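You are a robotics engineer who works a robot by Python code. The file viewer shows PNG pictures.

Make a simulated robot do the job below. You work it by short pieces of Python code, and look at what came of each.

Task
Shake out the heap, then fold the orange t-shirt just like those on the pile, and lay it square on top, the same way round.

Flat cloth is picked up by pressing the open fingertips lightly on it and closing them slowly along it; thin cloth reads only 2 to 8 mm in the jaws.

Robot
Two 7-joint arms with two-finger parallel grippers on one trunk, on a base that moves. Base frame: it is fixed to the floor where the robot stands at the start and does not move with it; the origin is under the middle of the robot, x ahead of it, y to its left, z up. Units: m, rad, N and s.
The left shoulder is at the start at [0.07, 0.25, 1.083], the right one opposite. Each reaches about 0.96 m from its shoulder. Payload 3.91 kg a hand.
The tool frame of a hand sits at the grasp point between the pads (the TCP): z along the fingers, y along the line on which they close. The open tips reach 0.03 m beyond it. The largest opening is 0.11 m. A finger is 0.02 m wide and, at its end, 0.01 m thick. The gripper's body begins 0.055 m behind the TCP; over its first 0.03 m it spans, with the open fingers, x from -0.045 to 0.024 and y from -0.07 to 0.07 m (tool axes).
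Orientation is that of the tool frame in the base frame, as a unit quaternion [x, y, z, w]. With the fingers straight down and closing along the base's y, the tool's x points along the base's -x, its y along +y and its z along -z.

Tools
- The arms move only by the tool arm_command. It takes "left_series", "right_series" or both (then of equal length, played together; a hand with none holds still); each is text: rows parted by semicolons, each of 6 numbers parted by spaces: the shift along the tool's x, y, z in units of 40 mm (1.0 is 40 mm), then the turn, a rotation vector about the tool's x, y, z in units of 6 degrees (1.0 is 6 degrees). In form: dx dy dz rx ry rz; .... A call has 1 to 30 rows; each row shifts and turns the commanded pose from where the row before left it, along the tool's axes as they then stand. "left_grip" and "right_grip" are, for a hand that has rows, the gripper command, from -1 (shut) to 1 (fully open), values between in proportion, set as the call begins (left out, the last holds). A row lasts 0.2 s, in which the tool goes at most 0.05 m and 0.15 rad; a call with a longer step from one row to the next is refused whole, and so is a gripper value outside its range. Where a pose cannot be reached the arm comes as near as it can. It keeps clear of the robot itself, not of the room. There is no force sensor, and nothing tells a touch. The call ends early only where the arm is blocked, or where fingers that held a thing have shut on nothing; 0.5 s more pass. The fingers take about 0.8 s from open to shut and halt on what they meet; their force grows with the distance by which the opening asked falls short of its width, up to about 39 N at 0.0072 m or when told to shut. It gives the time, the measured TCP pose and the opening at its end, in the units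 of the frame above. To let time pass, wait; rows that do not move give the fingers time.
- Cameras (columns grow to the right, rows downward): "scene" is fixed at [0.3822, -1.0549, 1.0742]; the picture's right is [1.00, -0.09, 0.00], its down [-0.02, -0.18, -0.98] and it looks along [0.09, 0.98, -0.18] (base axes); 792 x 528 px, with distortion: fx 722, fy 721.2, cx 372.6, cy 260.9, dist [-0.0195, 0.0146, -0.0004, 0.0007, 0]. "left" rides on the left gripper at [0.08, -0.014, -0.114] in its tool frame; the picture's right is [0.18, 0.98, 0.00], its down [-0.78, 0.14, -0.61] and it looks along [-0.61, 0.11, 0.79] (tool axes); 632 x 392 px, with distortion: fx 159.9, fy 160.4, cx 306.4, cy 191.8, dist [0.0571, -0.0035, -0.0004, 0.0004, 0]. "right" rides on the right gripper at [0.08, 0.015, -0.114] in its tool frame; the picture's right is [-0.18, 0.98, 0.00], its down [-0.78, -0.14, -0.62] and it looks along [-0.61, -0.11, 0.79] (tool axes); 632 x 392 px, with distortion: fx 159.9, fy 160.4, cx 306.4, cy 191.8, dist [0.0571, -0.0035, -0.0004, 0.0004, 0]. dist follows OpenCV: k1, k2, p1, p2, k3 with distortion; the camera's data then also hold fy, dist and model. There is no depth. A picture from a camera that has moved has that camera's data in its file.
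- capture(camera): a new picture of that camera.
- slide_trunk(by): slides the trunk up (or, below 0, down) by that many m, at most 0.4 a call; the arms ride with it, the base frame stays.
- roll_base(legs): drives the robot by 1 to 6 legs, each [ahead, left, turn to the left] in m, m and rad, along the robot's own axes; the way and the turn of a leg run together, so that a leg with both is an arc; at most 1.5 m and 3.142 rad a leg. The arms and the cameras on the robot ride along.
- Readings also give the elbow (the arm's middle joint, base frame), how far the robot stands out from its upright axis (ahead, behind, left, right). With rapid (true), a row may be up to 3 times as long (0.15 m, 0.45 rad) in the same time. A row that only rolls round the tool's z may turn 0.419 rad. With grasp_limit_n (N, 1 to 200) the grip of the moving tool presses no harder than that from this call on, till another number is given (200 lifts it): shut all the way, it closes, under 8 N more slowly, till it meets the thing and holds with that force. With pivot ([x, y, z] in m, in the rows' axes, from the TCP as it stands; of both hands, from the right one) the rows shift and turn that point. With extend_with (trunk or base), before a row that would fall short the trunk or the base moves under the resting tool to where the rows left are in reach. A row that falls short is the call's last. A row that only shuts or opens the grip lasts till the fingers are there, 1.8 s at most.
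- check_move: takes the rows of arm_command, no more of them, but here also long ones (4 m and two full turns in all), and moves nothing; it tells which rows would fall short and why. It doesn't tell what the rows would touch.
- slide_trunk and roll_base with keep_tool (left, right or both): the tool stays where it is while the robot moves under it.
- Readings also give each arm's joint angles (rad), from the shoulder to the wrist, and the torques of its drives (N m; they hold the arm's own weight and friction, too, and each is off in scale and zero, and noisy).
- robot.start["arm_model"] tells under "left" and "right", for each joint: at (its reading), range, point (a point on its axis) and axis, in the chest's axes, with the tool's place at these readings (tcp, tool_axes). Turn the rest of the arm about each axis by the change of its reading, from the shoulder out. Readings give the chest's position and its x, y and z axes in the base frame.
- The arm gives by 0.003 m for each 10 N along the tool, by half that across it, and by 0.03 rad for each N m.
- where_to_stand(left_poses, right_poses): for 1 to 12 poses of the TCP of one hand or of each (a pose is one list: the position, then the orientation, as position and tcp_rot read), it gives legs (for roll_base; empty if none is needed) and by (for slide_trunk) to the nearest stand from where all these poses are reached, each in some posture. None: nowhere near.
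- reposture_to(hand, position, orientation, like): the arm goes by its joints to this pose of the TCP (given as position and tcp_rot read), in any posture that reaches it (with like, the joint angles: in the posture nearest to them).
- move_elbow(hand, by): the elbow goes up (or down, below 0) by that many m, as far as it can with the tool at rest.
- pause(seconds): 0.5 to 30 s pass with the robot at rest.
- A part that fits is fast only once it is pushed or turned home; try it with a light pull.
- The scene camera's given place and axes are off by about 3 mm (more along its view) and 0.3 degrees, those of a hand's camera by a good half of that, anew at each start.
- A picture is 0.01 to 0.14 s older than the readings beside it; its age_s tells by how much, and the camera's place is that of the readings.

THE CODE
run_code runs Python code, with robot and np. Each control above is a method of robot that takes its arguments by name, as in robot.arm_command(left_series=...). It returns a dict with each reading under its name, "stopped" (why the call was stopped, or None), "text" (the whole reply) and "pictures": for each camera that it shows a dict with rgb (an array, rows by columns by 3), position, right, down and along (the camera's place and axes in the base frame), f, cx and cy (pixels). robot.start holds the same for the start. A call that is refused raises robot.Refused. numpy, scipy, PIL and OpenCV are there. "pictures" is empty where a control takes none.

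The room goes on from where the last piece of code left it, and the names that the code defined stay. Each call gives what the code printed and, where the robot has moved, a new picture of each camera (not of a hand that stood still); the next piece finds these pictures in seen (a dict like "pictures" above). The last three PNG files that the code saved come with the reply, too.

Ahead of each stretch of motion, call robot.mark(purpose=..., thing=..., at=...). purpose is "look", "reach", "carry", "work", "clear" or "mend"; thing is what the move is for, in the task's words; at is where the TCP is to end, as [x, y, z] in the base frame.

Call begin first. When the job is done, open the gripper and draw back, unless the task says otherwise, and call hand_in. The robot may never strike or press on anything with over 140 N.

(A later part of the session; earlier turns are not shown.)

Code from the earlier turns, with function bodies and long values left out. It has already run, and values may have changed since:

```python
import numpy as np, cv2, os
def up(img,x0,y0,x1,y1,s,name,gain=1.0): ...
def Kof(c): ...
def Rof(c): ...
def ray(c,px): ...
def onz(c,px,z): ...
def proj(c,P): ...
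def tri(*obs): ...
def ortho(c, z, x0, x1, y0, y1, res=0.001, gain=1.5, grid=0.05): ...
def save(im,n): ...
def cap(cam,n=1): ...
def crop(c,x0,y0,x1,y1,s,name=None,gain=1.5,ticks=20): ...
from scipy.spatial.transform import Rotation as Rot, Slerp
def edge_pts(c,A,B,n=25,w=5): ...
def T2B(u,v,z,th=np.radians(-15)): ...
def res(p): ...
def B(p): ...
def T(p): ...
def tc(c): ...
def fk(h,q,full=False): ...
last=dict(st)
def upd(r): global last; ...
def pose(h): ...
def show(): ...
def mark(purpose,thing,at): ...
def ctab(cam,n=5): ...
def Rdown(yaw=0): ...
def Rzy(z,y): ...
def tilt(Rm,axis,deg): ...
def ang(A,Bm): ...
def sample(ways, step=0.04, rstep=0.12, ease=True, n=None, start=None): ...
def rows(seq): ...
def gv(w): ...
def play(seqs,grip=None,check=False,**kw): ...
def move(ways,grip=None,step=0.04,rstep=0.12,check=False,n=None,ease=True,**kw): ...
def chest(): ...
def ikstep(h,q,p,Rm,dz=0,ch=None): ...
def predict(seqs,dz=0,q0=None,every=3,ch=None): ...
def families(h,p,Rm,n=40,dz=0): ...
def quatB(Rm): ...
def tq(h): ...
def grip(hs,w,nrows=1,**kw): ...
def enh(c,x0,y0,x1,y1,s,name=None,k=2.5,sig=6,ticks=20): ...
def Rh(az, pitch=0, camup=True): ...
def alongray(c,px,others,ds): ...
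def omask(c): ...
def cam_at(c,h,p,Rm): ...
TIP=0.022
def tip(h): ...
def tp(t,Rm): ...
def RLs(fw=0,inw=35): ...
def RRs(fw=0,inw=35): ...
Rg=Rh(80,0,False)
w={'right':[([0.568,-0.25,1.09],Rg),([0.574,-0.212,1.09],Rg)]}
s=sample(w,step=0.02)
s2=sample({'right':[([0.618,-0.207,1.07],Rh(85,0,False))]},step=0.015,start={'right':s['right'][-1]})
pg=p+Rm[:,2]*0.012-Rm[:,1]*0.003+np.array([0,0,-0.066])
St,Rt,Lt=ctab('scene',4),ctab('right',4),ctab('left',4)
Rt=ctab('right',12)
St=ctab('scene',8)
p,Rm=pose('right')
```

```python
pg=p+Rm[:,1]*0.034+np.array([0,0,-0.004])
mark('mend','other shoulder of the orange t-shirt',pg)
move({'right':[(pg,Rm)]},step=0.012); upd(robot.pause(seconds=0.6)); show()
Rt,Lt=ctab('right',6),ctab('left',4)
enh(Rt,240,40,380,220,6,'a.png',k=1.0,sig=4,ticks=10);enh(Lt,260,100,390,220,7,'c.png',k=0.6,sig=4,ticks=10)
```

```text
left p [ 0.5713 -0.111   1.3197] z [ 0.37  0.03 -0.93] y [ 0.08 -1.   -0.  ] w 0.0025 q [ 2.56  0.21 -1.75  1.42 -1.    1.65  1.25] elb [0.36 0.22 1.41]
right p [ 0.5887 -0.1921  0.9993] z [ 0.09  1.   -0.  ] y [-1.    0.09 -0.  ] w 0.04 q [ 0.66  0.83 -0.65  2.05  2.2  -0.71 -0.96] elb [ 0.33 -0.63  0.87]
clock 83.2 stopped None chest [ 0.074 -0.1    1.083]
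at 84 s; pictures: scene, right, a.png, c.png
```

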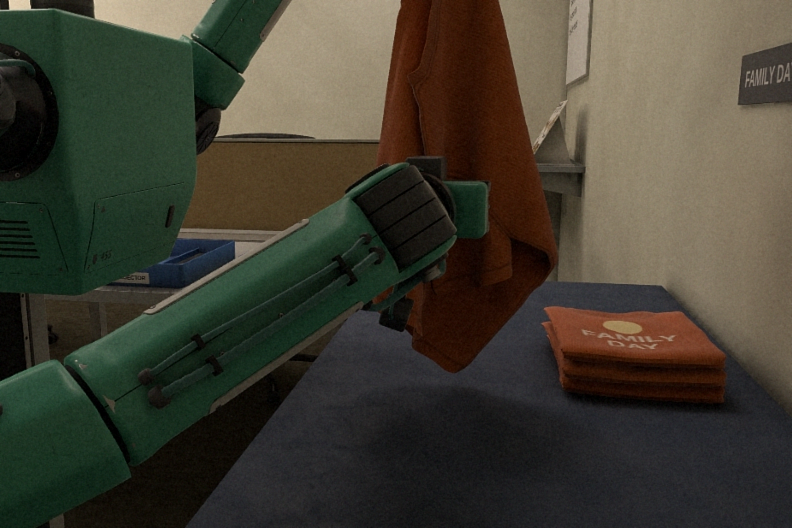

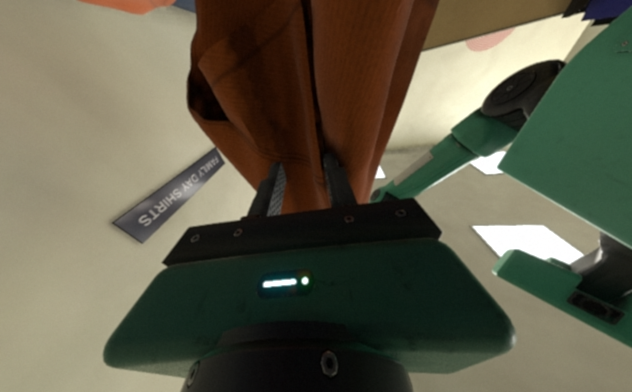

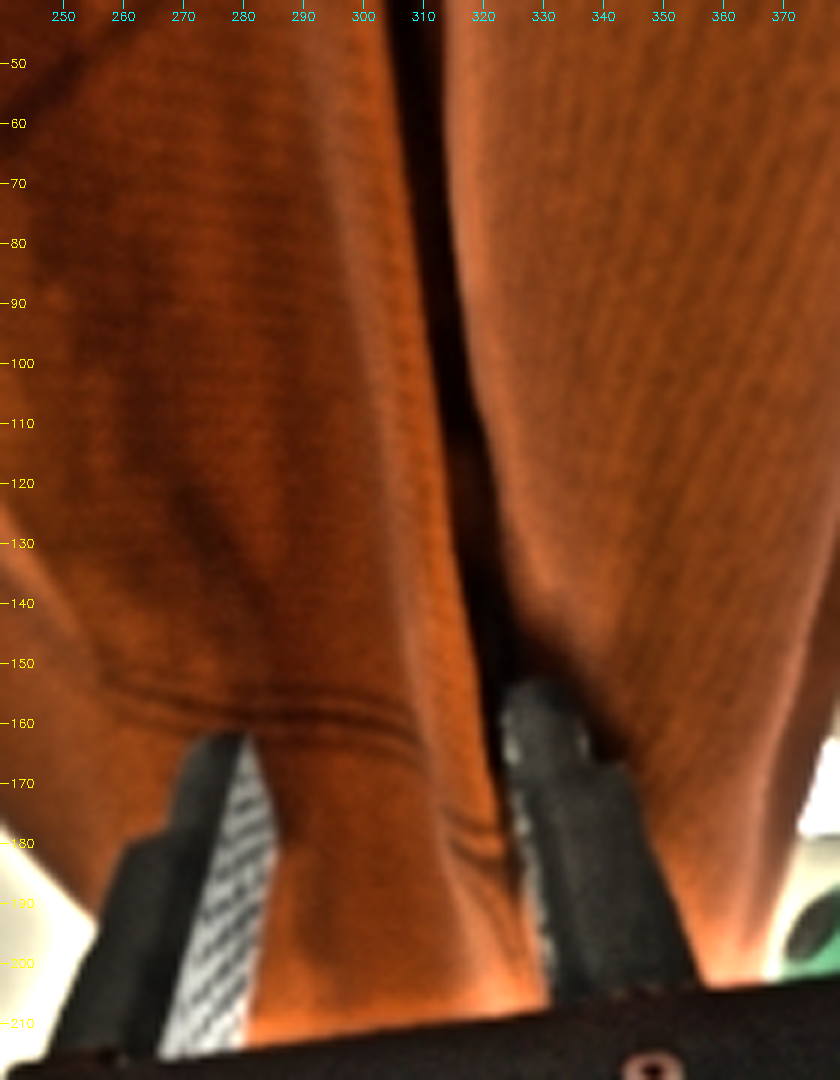

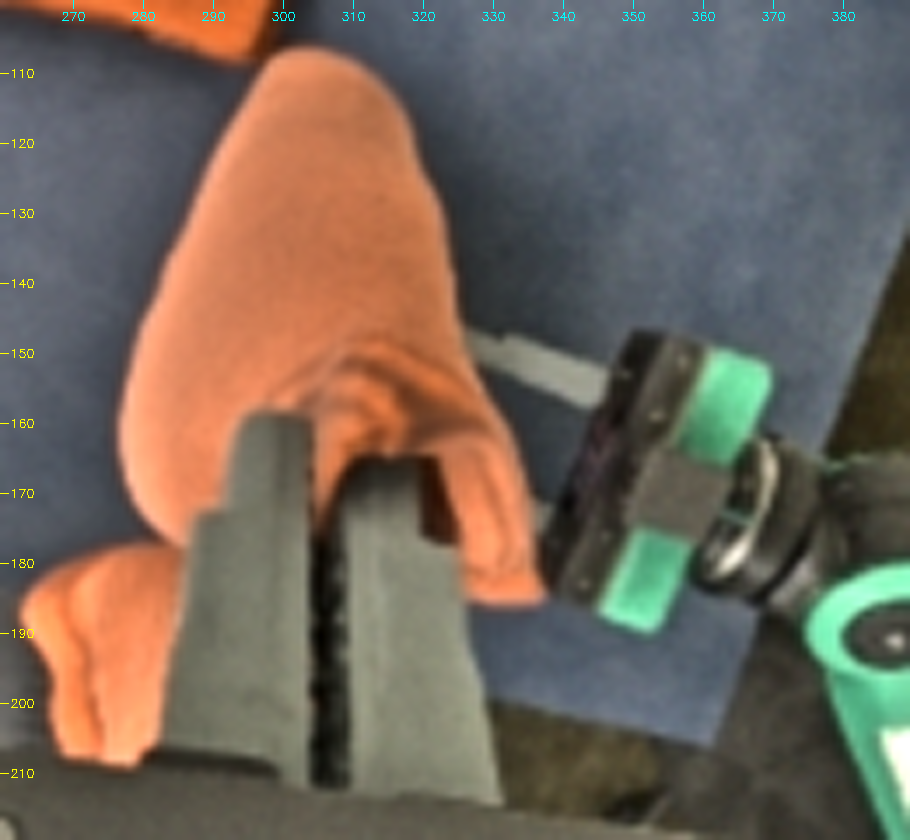

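```python
p,Rm=pose('right'); pg=np.array([0.596,-0.197,1.062])
mark('mend','other shoulder of the orange t-shirt',pg)
move({'right':[([0.598,-0.198,1.03],Rm),(pg,Rh(80,0,False))]},step=0.015); upd(robot.pause(seconds=0.6)); show()
Rt,Lt=ctab('right',6),ctab('left',4)
enh(Rt,240,40,380,220,6,'a.png',k=1.0,sig=4,ticks=10);enh(Lt,260,100,390,220,7,'c.png',k=0.6,sig=4,ticks=10)
```

```text
left p [ 0.5713 -0.111   1.3197] z [ 0.37  0.03 -0.93] y [ 0.08 -1.   -0.  ] w 0.0025 q [ 2.56  0.21 -1.75  1.42 -1.    1.65  1.25] elb [0.36 0.22 1.41]
right p [ 0.5965 -0.1975  1.0624] z [0.17 0.99 0.  ] y [-0.99  0.17 -0.  ] w 0.04 q [ 0.82  0.88 -0.68  2.09  2.13 -0.62 -0.76] elb [ 0.35 -0.65  0.91]
clock 86.2 stopped None chest [ 0.074 -0.1    1.082]
at 86 s; pictures: scene, right, a.png, c.png
```

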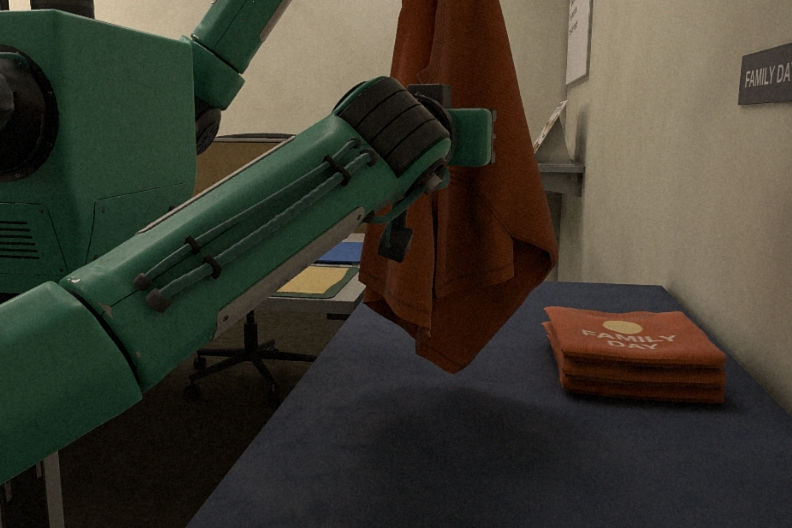

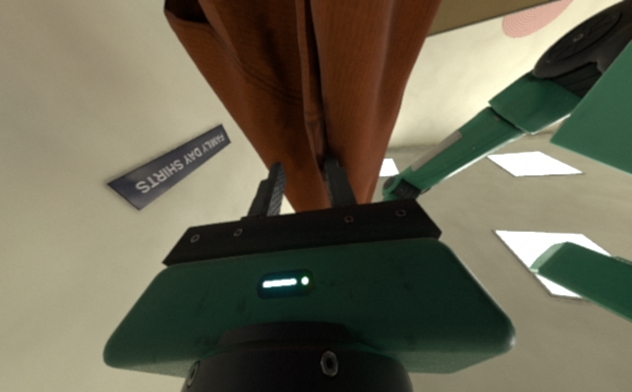

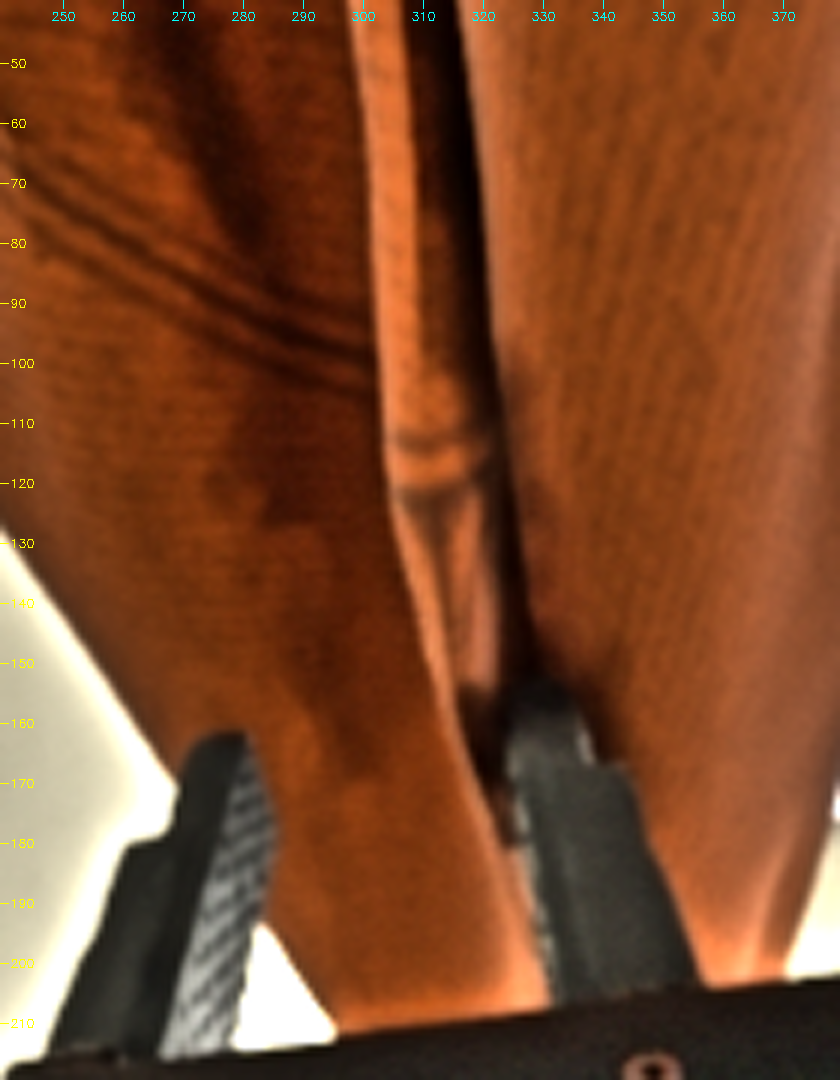

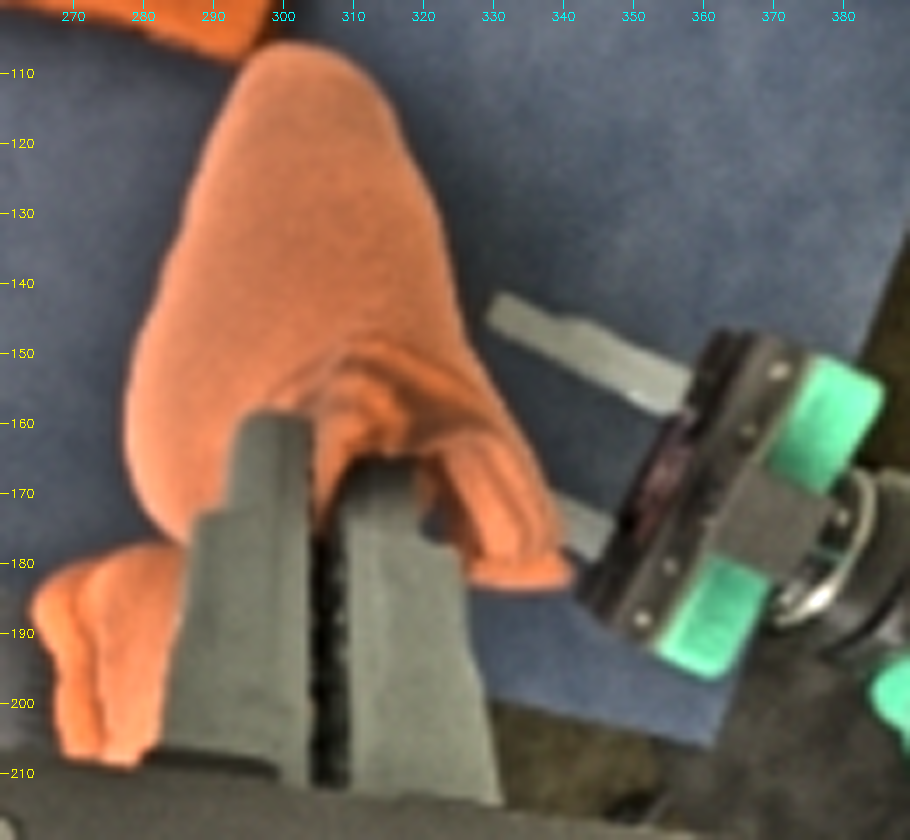

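```python
p,Rm=pose('right'); pg=p-Rm[:,1]*0.026+Rm[:,2]*0.002
mark('mend','other shoulder of the orange t-shirt',pg)
move({'right':[(pg,Rm)]},step=0.013)
Ra=ctab('right',3); enh(Ra,240,40,380,220,5,'a.png',k=1.0,sig=4,ticks=10)
grip(['right'],0); show()
Rt,Lt=ctab('right',6),ctab('left',4)
enh(Rt,240,40,380,220,5,'b.png',k=1.0,sig=4,ticks=10)
```

```text
grip [('right', 0.0023)] None 88.6
left p [ 0.5713 -0.111   1.3197] z [ 0.37  0.03 -0.93] y [ 0.08 -1.   -0.  ] w 0.0025 q [ 2.56  0.21 -1.75  1.43 -1.    1.65  1.25] elb [0.36 0.22 1.41]
right p [ 0.622  -0.2001  1.0622] z [0.17 0.99 0.  ] y [-0.99  0.17 -0.  ] w 0.0023 q [ 0.84  0.84 -0.68  2.01  2.16 -0.66 -0.8 ] elb [ 0.36 -0.64  0.91]
clock 88.6 stopped None chest [ 0.074 -0.1    1.083]
at 89 s; pictures: scene, right, a.png, b.png
```

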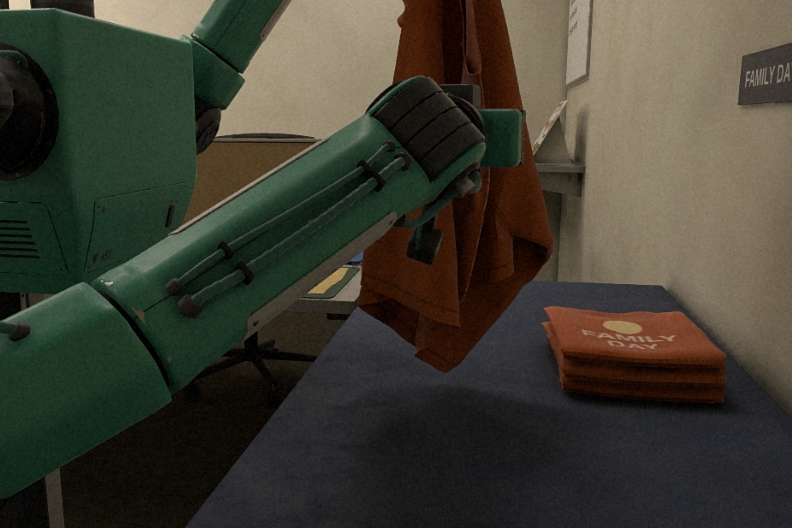

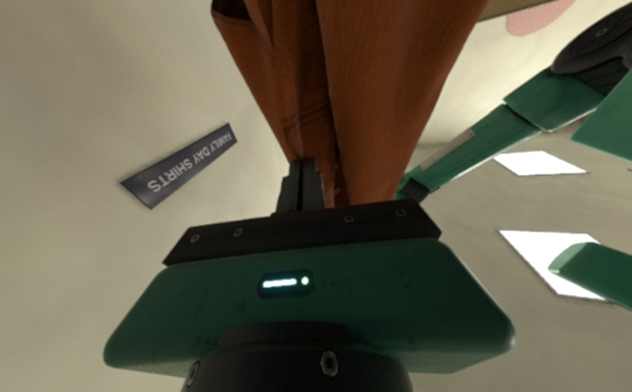

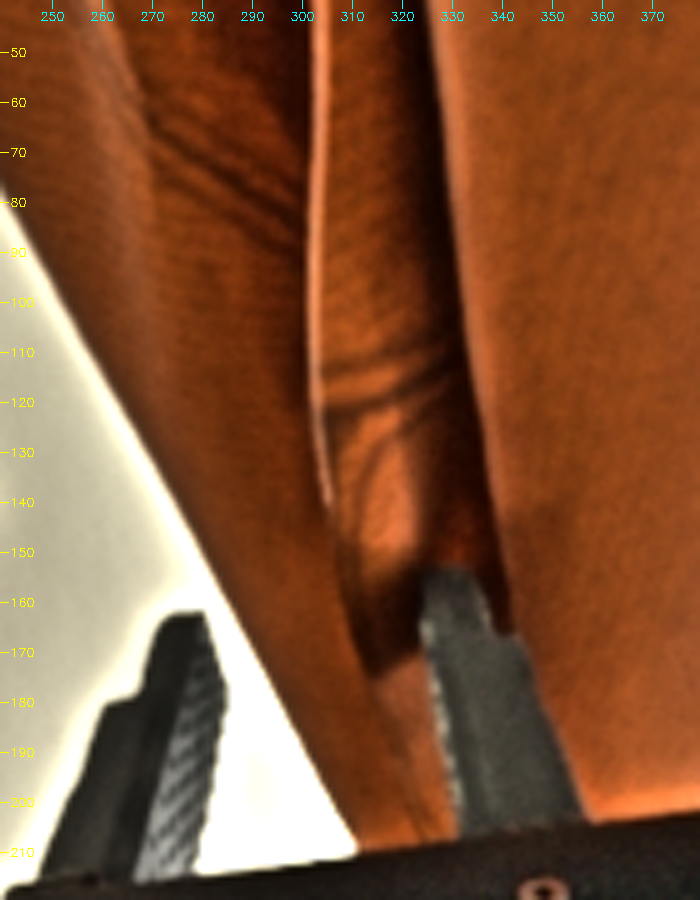

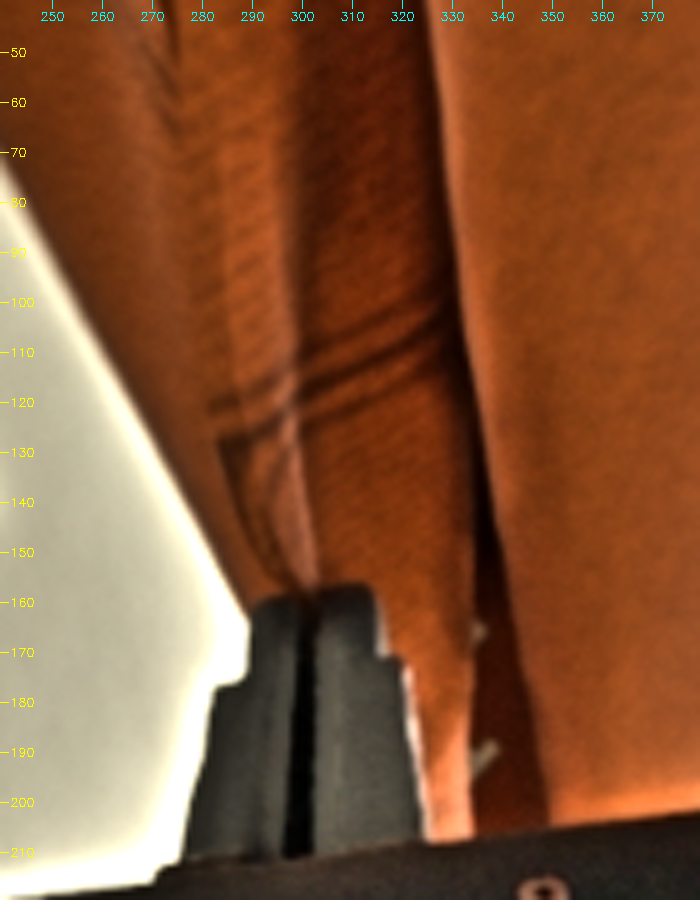

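```python
print(np.linalg.norm(tip('left')-tip('right')))
w={'left':[tp([0.58,-0.07,1.29],Rh(-30,63)),tp([0.585,-0.01,1.265],Rh(-60,58)),tp([0.59,0.03,1.24],RLs(15))],
   'right':[tp([0.615,-0.205,1.12],Rh(80,20,False)),tp([0.60,-0.225,1.20],Rh(78,42,False)),tp([0.59,-0.215,1.275],RRs(15,22))]}
s=sample(w,step=0.03)
print([float(round(np.linalg.norm(p+A[:,2]*TIP-q-Bm[:,2]*TIP),3)) for (p,A),(q,Bm) in zip(s['left'],s['right'])])
r=play(s,check=True)
if 'every row' in r['text']:
    mark('work','orange t-shirt',s['right'][-1][0]); play(s); upd(robot.pause(seconds=0.7)); show()
    St,Rt,Lt=ctab('scene',4),ctab('right',4),ctab('left',4)
    crop(Lt,200,0,440,220,4,'a.png',1.5); crop(Rt,200,0,440,220,4,'b.png',1.7)
```

```text
0.2509718013352075
[0.251, 0.249, 0.243, 0.236, 0.23, 0.224, 0.219, 0.216, 0.215, 0.218, 0.223, 0.228, 0.233, 0.238, 0.243, 0.246, 0.247]
16 rows; every row is in reach
left p [0.5845 0.043  1.2576] z [ 0.22 -0.58 -0.79] y [-0.97 -0.01 -0.26] w 0.0025 q [ 2.1   0.83 -1.36  1.78 -0.99  1.39 -0.52] elb [0.38 0.44 1.23]
right p [ 0.5856 -0.2223  1.2953] z [ 0.24  0.37 -0.9 ] y [-0.97  0.01 -0.26] w 0.0023 q [ 1.99  0.62 -1.06  1.65  1.94 -1.8  -0.36] elb [ 0.45 -0.56  1.23]
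clock 95.3 stopped None chest [ 0.075 -0.098  1.082]
at 96 s; pictures: scene, right, left, a.png, b.png
```

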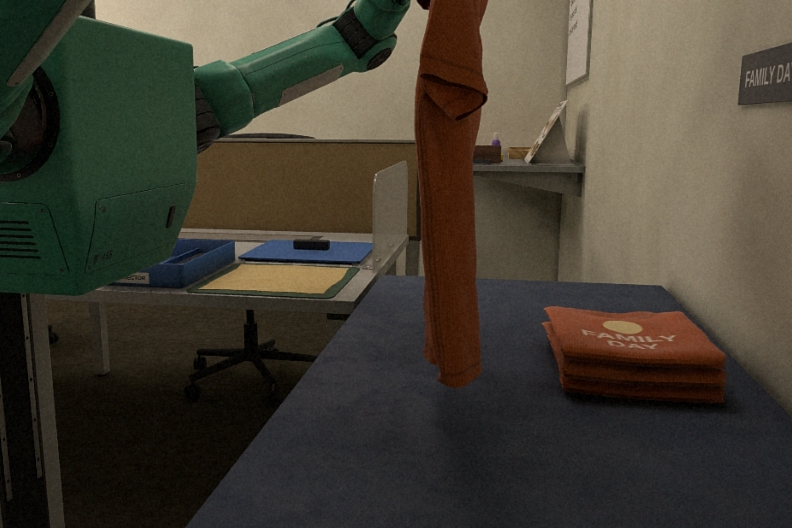

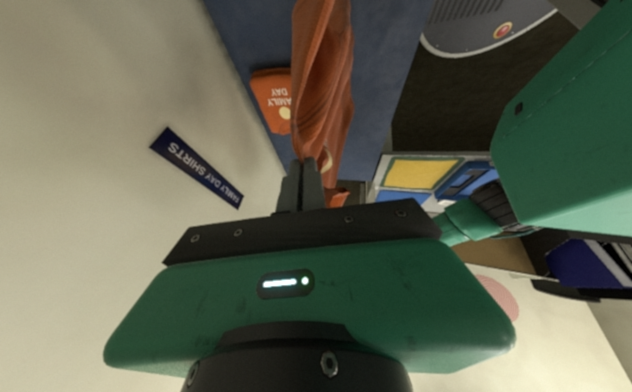

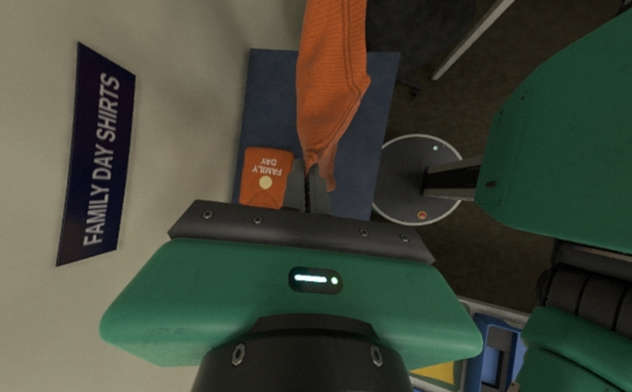

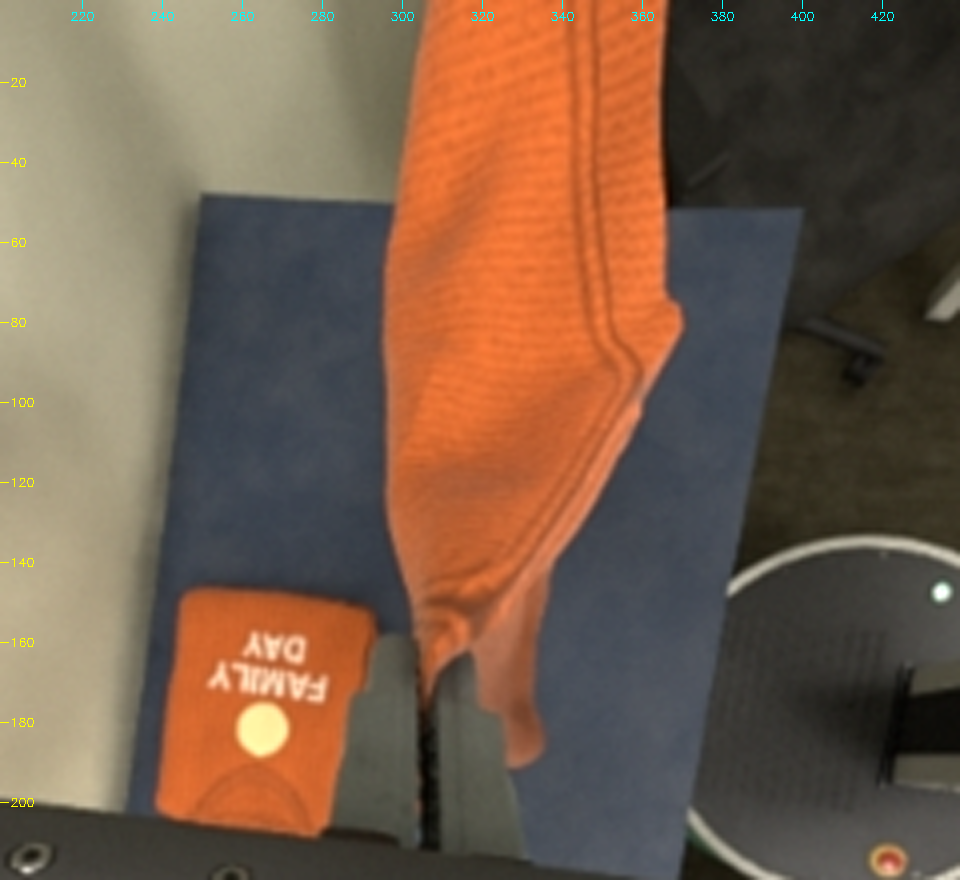

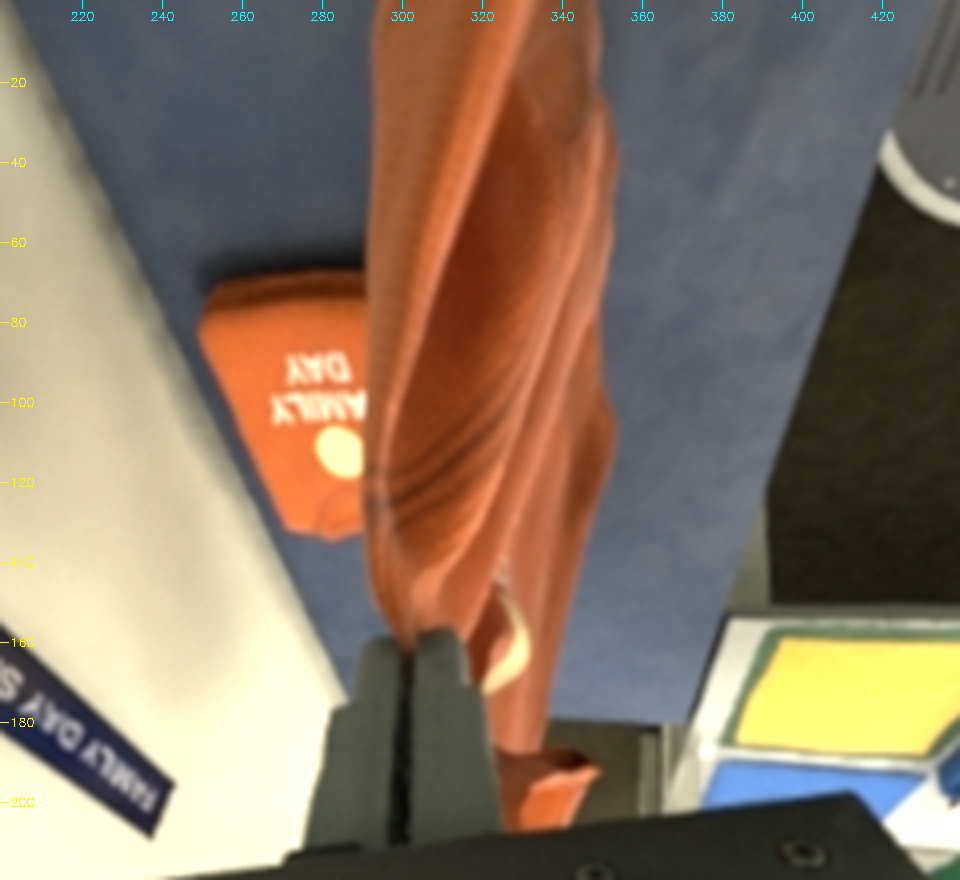

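```python
mark('carry','orange t-shirt',pose('right')[0]+[0.055,-0.125,0.12])
upd(robot.slide_trunk(by=0.12))
x,y,hd=last['robot x, y, heading']; d=Rot.from_euler('z',-hd).apply(B([0.125,-0.225,0])-np.array([x,y,0]))
r=upd(robot.roll_base(legs=[[float(d[0]),float(d[1]),0.0]])); show()
pl,Rl=pose('left'); pr,Rr=pose('right')
def shake(p,Rm):
    t=p+Rm[:,2]*TIP; lo=tp(t+[-0.015,0,-0.07],tilt(Rm,[0,1,0],6)); hi=tp(t+[0.02,0,0.04],tilt(Rm,[0,1,0],-14))
    return [(p,Rm),hi,hi,lo,lo,hi,hi,lo,lo,hi,hi,lo,lo,(p,Rm)]
sh={'left':shake(pl,Rl),'right':shake(pr,Rr)}
r=play(sh,check=True)
```

```text
left p [ 0.6393 -0.0904  1.3768] z [ 0.22 -0.58 -0.79] y [-0.97 -0.01 -0.26] w 0.0025 q [ 2.1   0.83 -1.36  1.78 -0.99  1.38 -0.52] elb [0.44 0.31 1.35]
right p [ 0.6391 -0.3555  1.4143] z [ 0.24  0.37 -0.9 ] y [-0.97  0.01 -0.26] w 0.0023 q [ 1.99  0.62 -1.06  1.65  1.94 -1.8  -0.36] elb [ 0.5  -0.69  1.35]
clock 100.1 stopped None chest [ 0.129 -0.229  1.202]
13 rows; every row is in reach
at 100 s; pictures: scene, right, left
```

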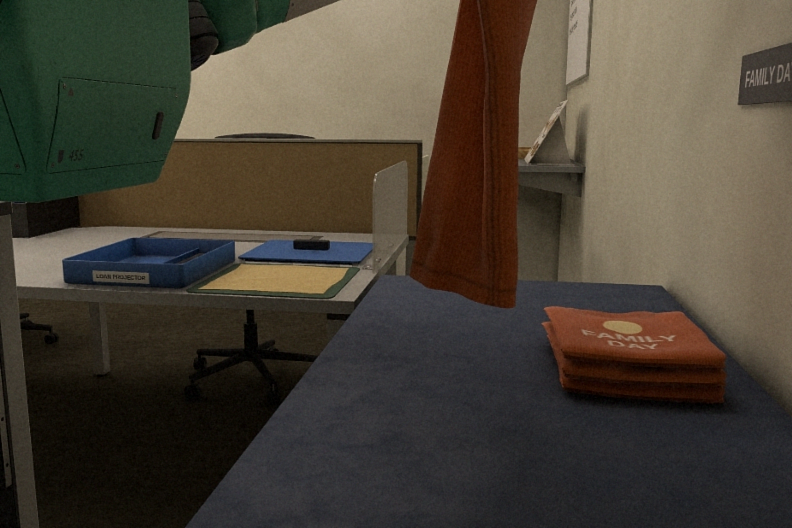

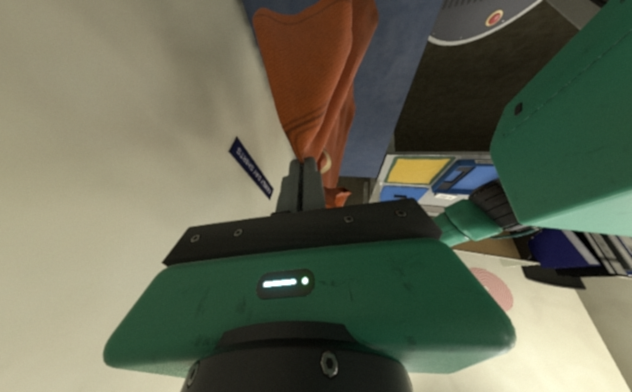

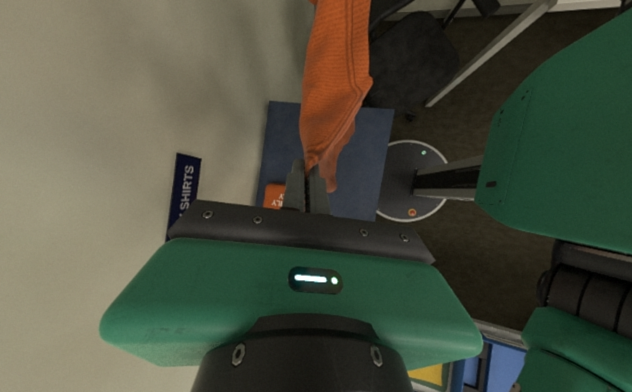

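```python
mark('work','orange t-shirt',pr)
play(sh,rapid=True); upd(robot.pause(seconds=2.0)); show()
St,Rt,Lt=ctab('scene',2),ctab('right',2),ctab('left',2)
crop(Lt,200,0,440,220,4,'a.png',1.5); crop(Rt,200,0,440,220,4,'b.png',1.7)
```

```text
left p [ 0.6375 -0.0885  1.3767] z [ 0.21 -0.58 -0.79] y [-0.97 -0.01 -0.26] w 0.0025 q [ 2.09  0.83 -1.34  1.78 -0.99  1.39 -0.51] elb [0.44 0.3  1.35]
right p [ 0.6363 -0.3543  1.4151] z [ 0.24  0.37 -0.9 ] y [-0.97  0.01 -0.26] w 0.0023 q [ 1.99  0.62 -1.05  1.66  1.93 -1.81 -0.36] elb [ 0.5  -0.69  1.35]
clock 106.2 stopped None chest [ 0.128 -0.227  1.202]
at 107 s; pictures: scene, a.png, b.png
```

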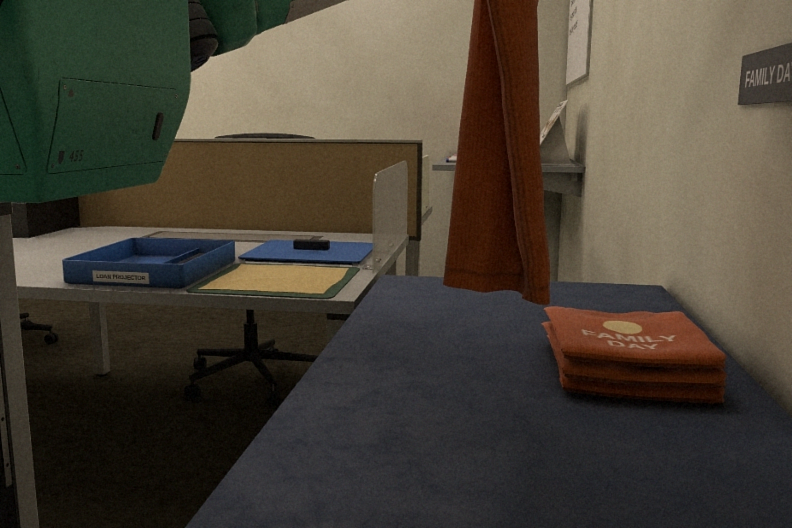

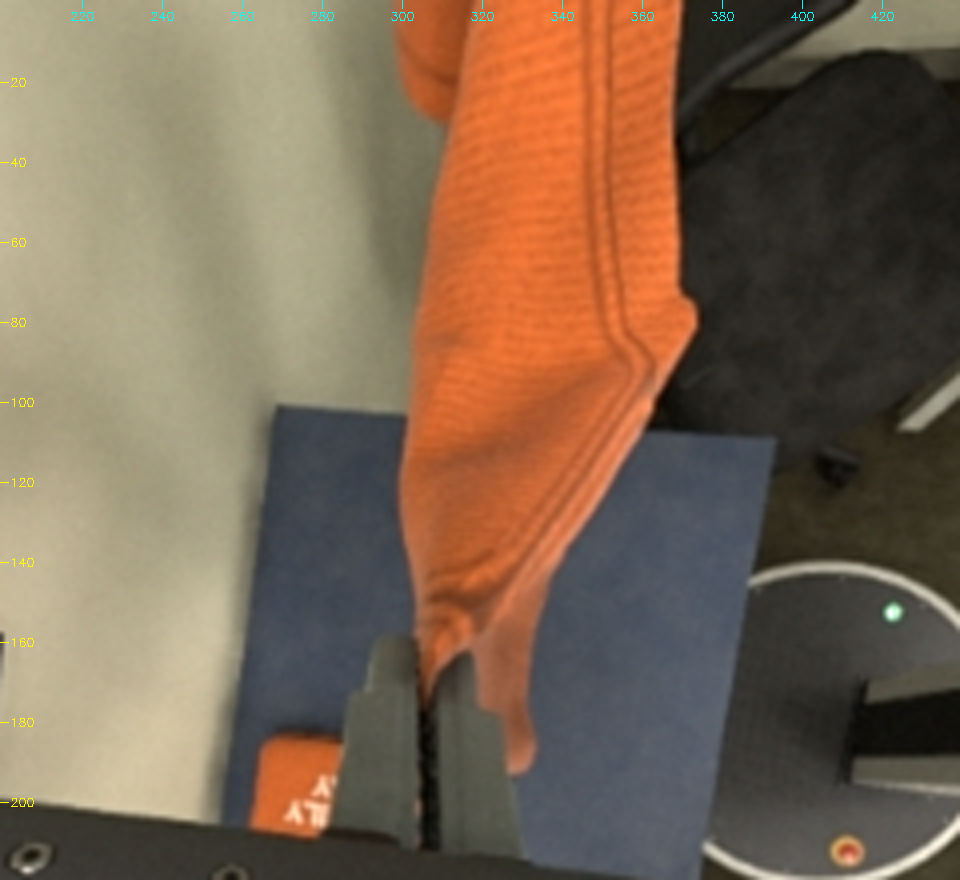

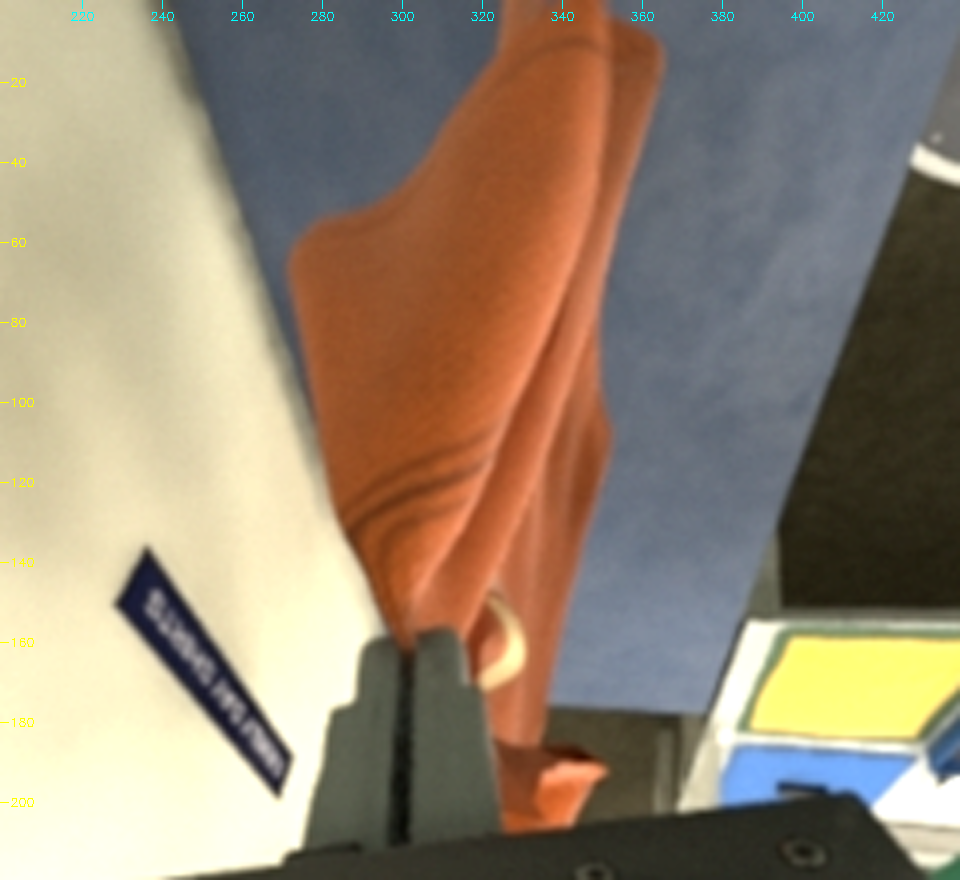

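```python
def Rside(faz,pitch,xaz):  # fingers toward azimuth faz, pitched down; tool x level, toward xaz
    a=np.radians(faz);p=np.radians(pitch); z=np.array([np.cos(a)*np.cos(p),np.sin(a)*np.cos(p),-np.sin(p)])
    x=np.array([np.cos(np.radians(xaz)),np.sin(np.radians(xaz)),0]); return Rzy(z,np.cross(z,x))
RLf=Rside(-28,55,-118); RRf=Rside(12,55,-78)
def mix(A,Bm,t): return Slerp([0,1],Rot.from_matrix([A,Bm]))(t).as_matrix()
RL0,RR0=RLs(22,33),RRs(22,20)
wl=[tp([0.80,-0.125,1.29],RL0),tp([0.925,-0.135,1.19],RL0)]
wr=[tp([0.80,-0.370,1.325],RR0),tp([0.925,-0.380,1.225],RR0)]
s1=sample({'left':wl,'right':wr},step=0.03)
wl=[tp([0.87,-0.133,1.155],RL0),tp([0.70,-0.118,0.995],mix(RL0,RLf,.35)),tp([0.56,-0.102,0.875],mix(RL0,RLf,.8)),tp([0.49,-0.095,0.82],RLf)]
wr=[tp([0.87,-0.378,1.19],RR0),tp([0.70,-0.363,1.03],mix(RR0,RRf,.35)),tp([0.548,-0.347,0.895],mix(RR0,RRf,.8)),tp([0.462,-0.340,0.825],RRf)]
s2=sample({'left':wl,'right':wr},step=0.03,start={h:s1[h][-1] for h in s1})
print([float(round(np.linalg.norm(p+A[:,2]*TIP-q-Bm[:,2]*TIP),3)) for (p,A),(q,Bm) in zip(s2['left'],s2['right'])])
sall={h:s1[h]+s2[h][1:] for h in s1}
r=play(sall,check=True); predict(sall,every=8);
```

```text
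[0.247, 0.248, 0.248, 0.248, 0.248, 0.248, 0.248, 0.248, 0.248, 0.248, 0.248, 0.247, 0.247, 0.247, 0.247, 0.247, 0.246, 0.246, 0.246, 0.246, 0.246, 0.246, 0.247]
35 rows; left hand would fall short: row 29, 30 (row 29: joint 4, 5 at its end (1 is at the shoulder); short by 0.01 m and 0.017 rad; another posture of the arm reaches the last pose; with extend_with the robot looks for a place from which the rows are in reach)
right hand would fall short: row 28, 29, 30 (row 28: joint 4 at its end (1 is at the shoulder); short by 0.019 m and 0.017 rad; the last pose is in reach with the trunk moved by 0.05 m; with extend_with the robot looks for a place from which the rows are in reach)
left 0 [ 0.64 -0.09  1.38] [ 2.08  0.82 -1.35  1.78 -1.    1.39 -0.52] 
left 8 [ 0.82 -0.12  1.29] [ 1.89  0.6  -1.46  1.39 -1.22  1.24 -0.84] 
left 16 [ 0.86 -0.12  1.17] [ 1.72  0.59 -1.52  1.4  -1.31  1.07 -0.91] 
left 24 [ 0.69 -0.11  1.01] [ 1.6   0.85 -1.72  2.08 -1.88  0.88 -0.49] 
left 32 [ 0.52 -0.09  0.87] [ 1.26  0.89 -1.92  2.45 -2.73  1.13 -0.17] 
left 35 [ 0.48 -0.09  0.84] [ 0.45  0.9  -1.21  2.48 -2.84  1.32 -0.66] err 0.009 0.05
right 0 [ 0.64 -0.35  1.42] [ 1.98  0.62 -1.05  1.65  1.93 -1.81 -0.37] 
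right 8 [ 0.82 -0.38  1.33] [ 1.81  0.56 -1.18  1.34  1.63 -1.61 -0.8 ] 
right 16 [ 0.86 -0.39  1.2 ] [ 1.64  0.6  -1.23  1.39  1.54 -1.44 -0.84] 
right 24 [ 0.68 -0.37  1.04] [ 1.41  0.85 -1.37  2.12  1.17 -1.3  -0.4 ] 
right 32 [ 0.51 -0.35  0.89] [ 1.04  0.78 -1.68  2.49  0.38 -1.53 -0.02] err 0.005 0.00
right 35 [ 0.45 -0.34  0.84] [ 0.8   0.72 -1.75  2.49  0.07 -1.64 -0.02] err 0.010 0.01
at 110 s; pictures: scene
```

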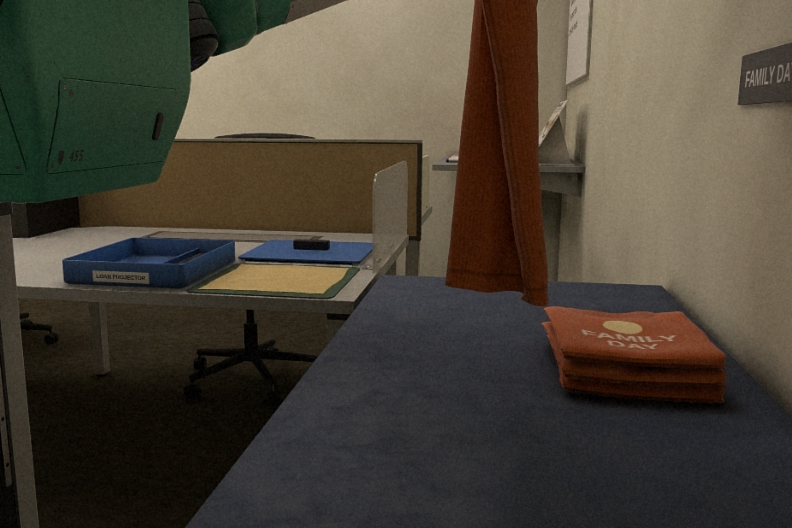

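```python
mark('carry','orange t-shirt',[0.915,-0.39,1.245])
upd(robot.slide_trunk(by=0.05))
RLf=Rside(-28,66,-118); RRf=Rside(12,66,-78)
wl=[tp([0.80,-0.125,1.31],RL0),tp([0.92,-0.135,1.19],RL0)]
wr=[tp([0.80,-0.370,1.345],RR0),tp([0.92,-0.380,1.225],RR0)]
s1=sample({'left':wl,'right':wr},step=0.03)
wl2=[tp([0.87,-0.133,1.155],RL0),tp([0.70,-0.118,0.995],mix(RL0,RLf,.35)),tp([0.56,-0.102,0.875],mix(RL0,RLf,.8)),tp([0.49,-0.095,0.82],RLf)]
wr2=[tp([0.87,-0.378,1.19],RR0),tp([0.70,-0.363,1.03],mix(RR0,RRf,.35)),tp([0.548,-0.347,0.895],mix(RR0,RRf,.8)),tp([0.462,-0.340,0.825],RRf)]
s2=sample({'left':wl2,'right':wr2},step=0.03,start={h:s1[h][-1] for h in s1})
r=play({h:s1[h]+s2[h][1:] for h in s1},check=True)
if 'every row' in r['text']:
    play(s1); upd(robot.pause(seconds=1.0)); show()
```

```text
35 rows; every row is in reach
left p [ 0.9142 -0.1225  1.2079] z [ 0.31 -0.55 -0.78] y [-0.93 -0.   -0.37] w 0.0025 q [ 1.69  0.49 -1.49  1.17 -1.27  1.1  -1.04] elb [0.55 0.2  1.3 ]
right p [ 0.913  -0.3859  1.244 ] z [ 0.35  0.35 -0.87] y [-0.93 -0.   -0.37] w 0.0023 q [ 1.63  0.5  -1.23  1.16  1.53 -1.42 -0.97] elb [ 0.55 -0.65  1.28]
clock 116.2 stopped None chest [ 0.13  -0.227  1.253]
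at 116 s; pictures: scene, right, left
```

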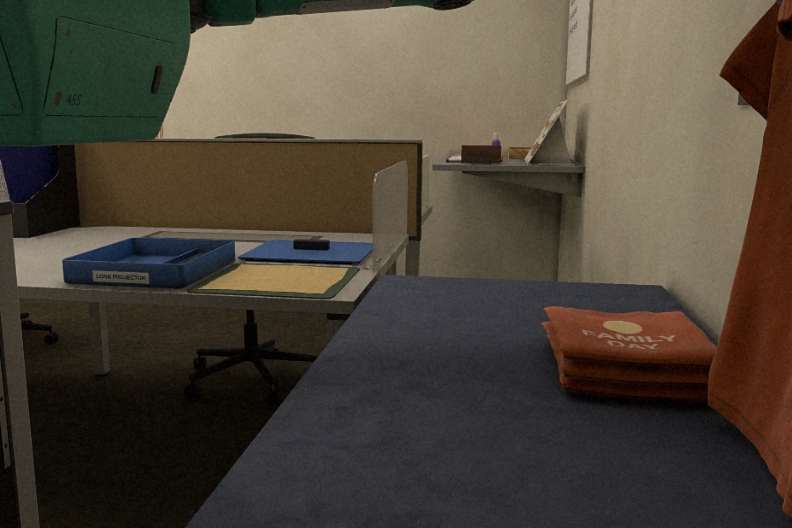

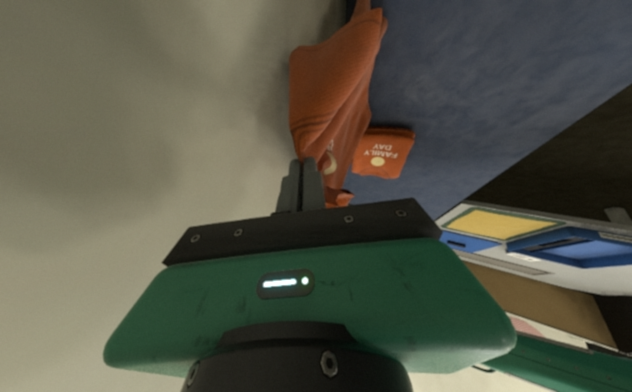

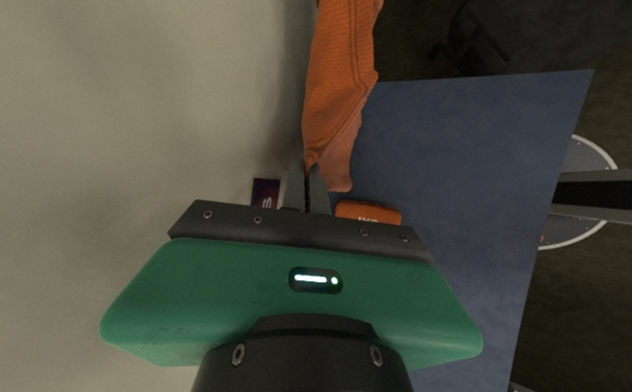

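```python
s2=sample({'left':wl2,'right':wr2},step=0.028)
mark('carry','orange t-shirt',s2['right'][-1][0]); play(s2); show()
St,Rt,Lt=ctab('scene',6),ctab('right',4),ctab('left',4)
crop(St,250,280,792,528,2.4,'a.png',2.0); crop(Lt,0,0,440,260,2.6,'b.png',1.5); crop(Rt,0,0,440,260,2.6,'c.png',1.5)
```

```text
left p [ 0.483  -0.0885  0.8387] z [ 0.36 -0.19 -0.91] y [-0.8   0.43 -0.41] w 0.0025 q [ 1.19  0.78 -2.07  2.36 -2.78  1.19 -0.16] elb [0.46 0.29 1.13]
right p [ 0.4527 -0.3411  0.8454] z [ 0.39  0.09 -0.92] y [-0.9  -0.19 -0.4 ] w 0.0023 q [ 0.9   0.71 -1.81  2.4   0.31 -1.53  0.02] elb [ 0.44 -0.72  1.05]
clock 121.4 stopped None chest [ 0.127 -0.227  1.252]
at 122 s; pictures: scene, right, left, a.png, b.png, c.png
```

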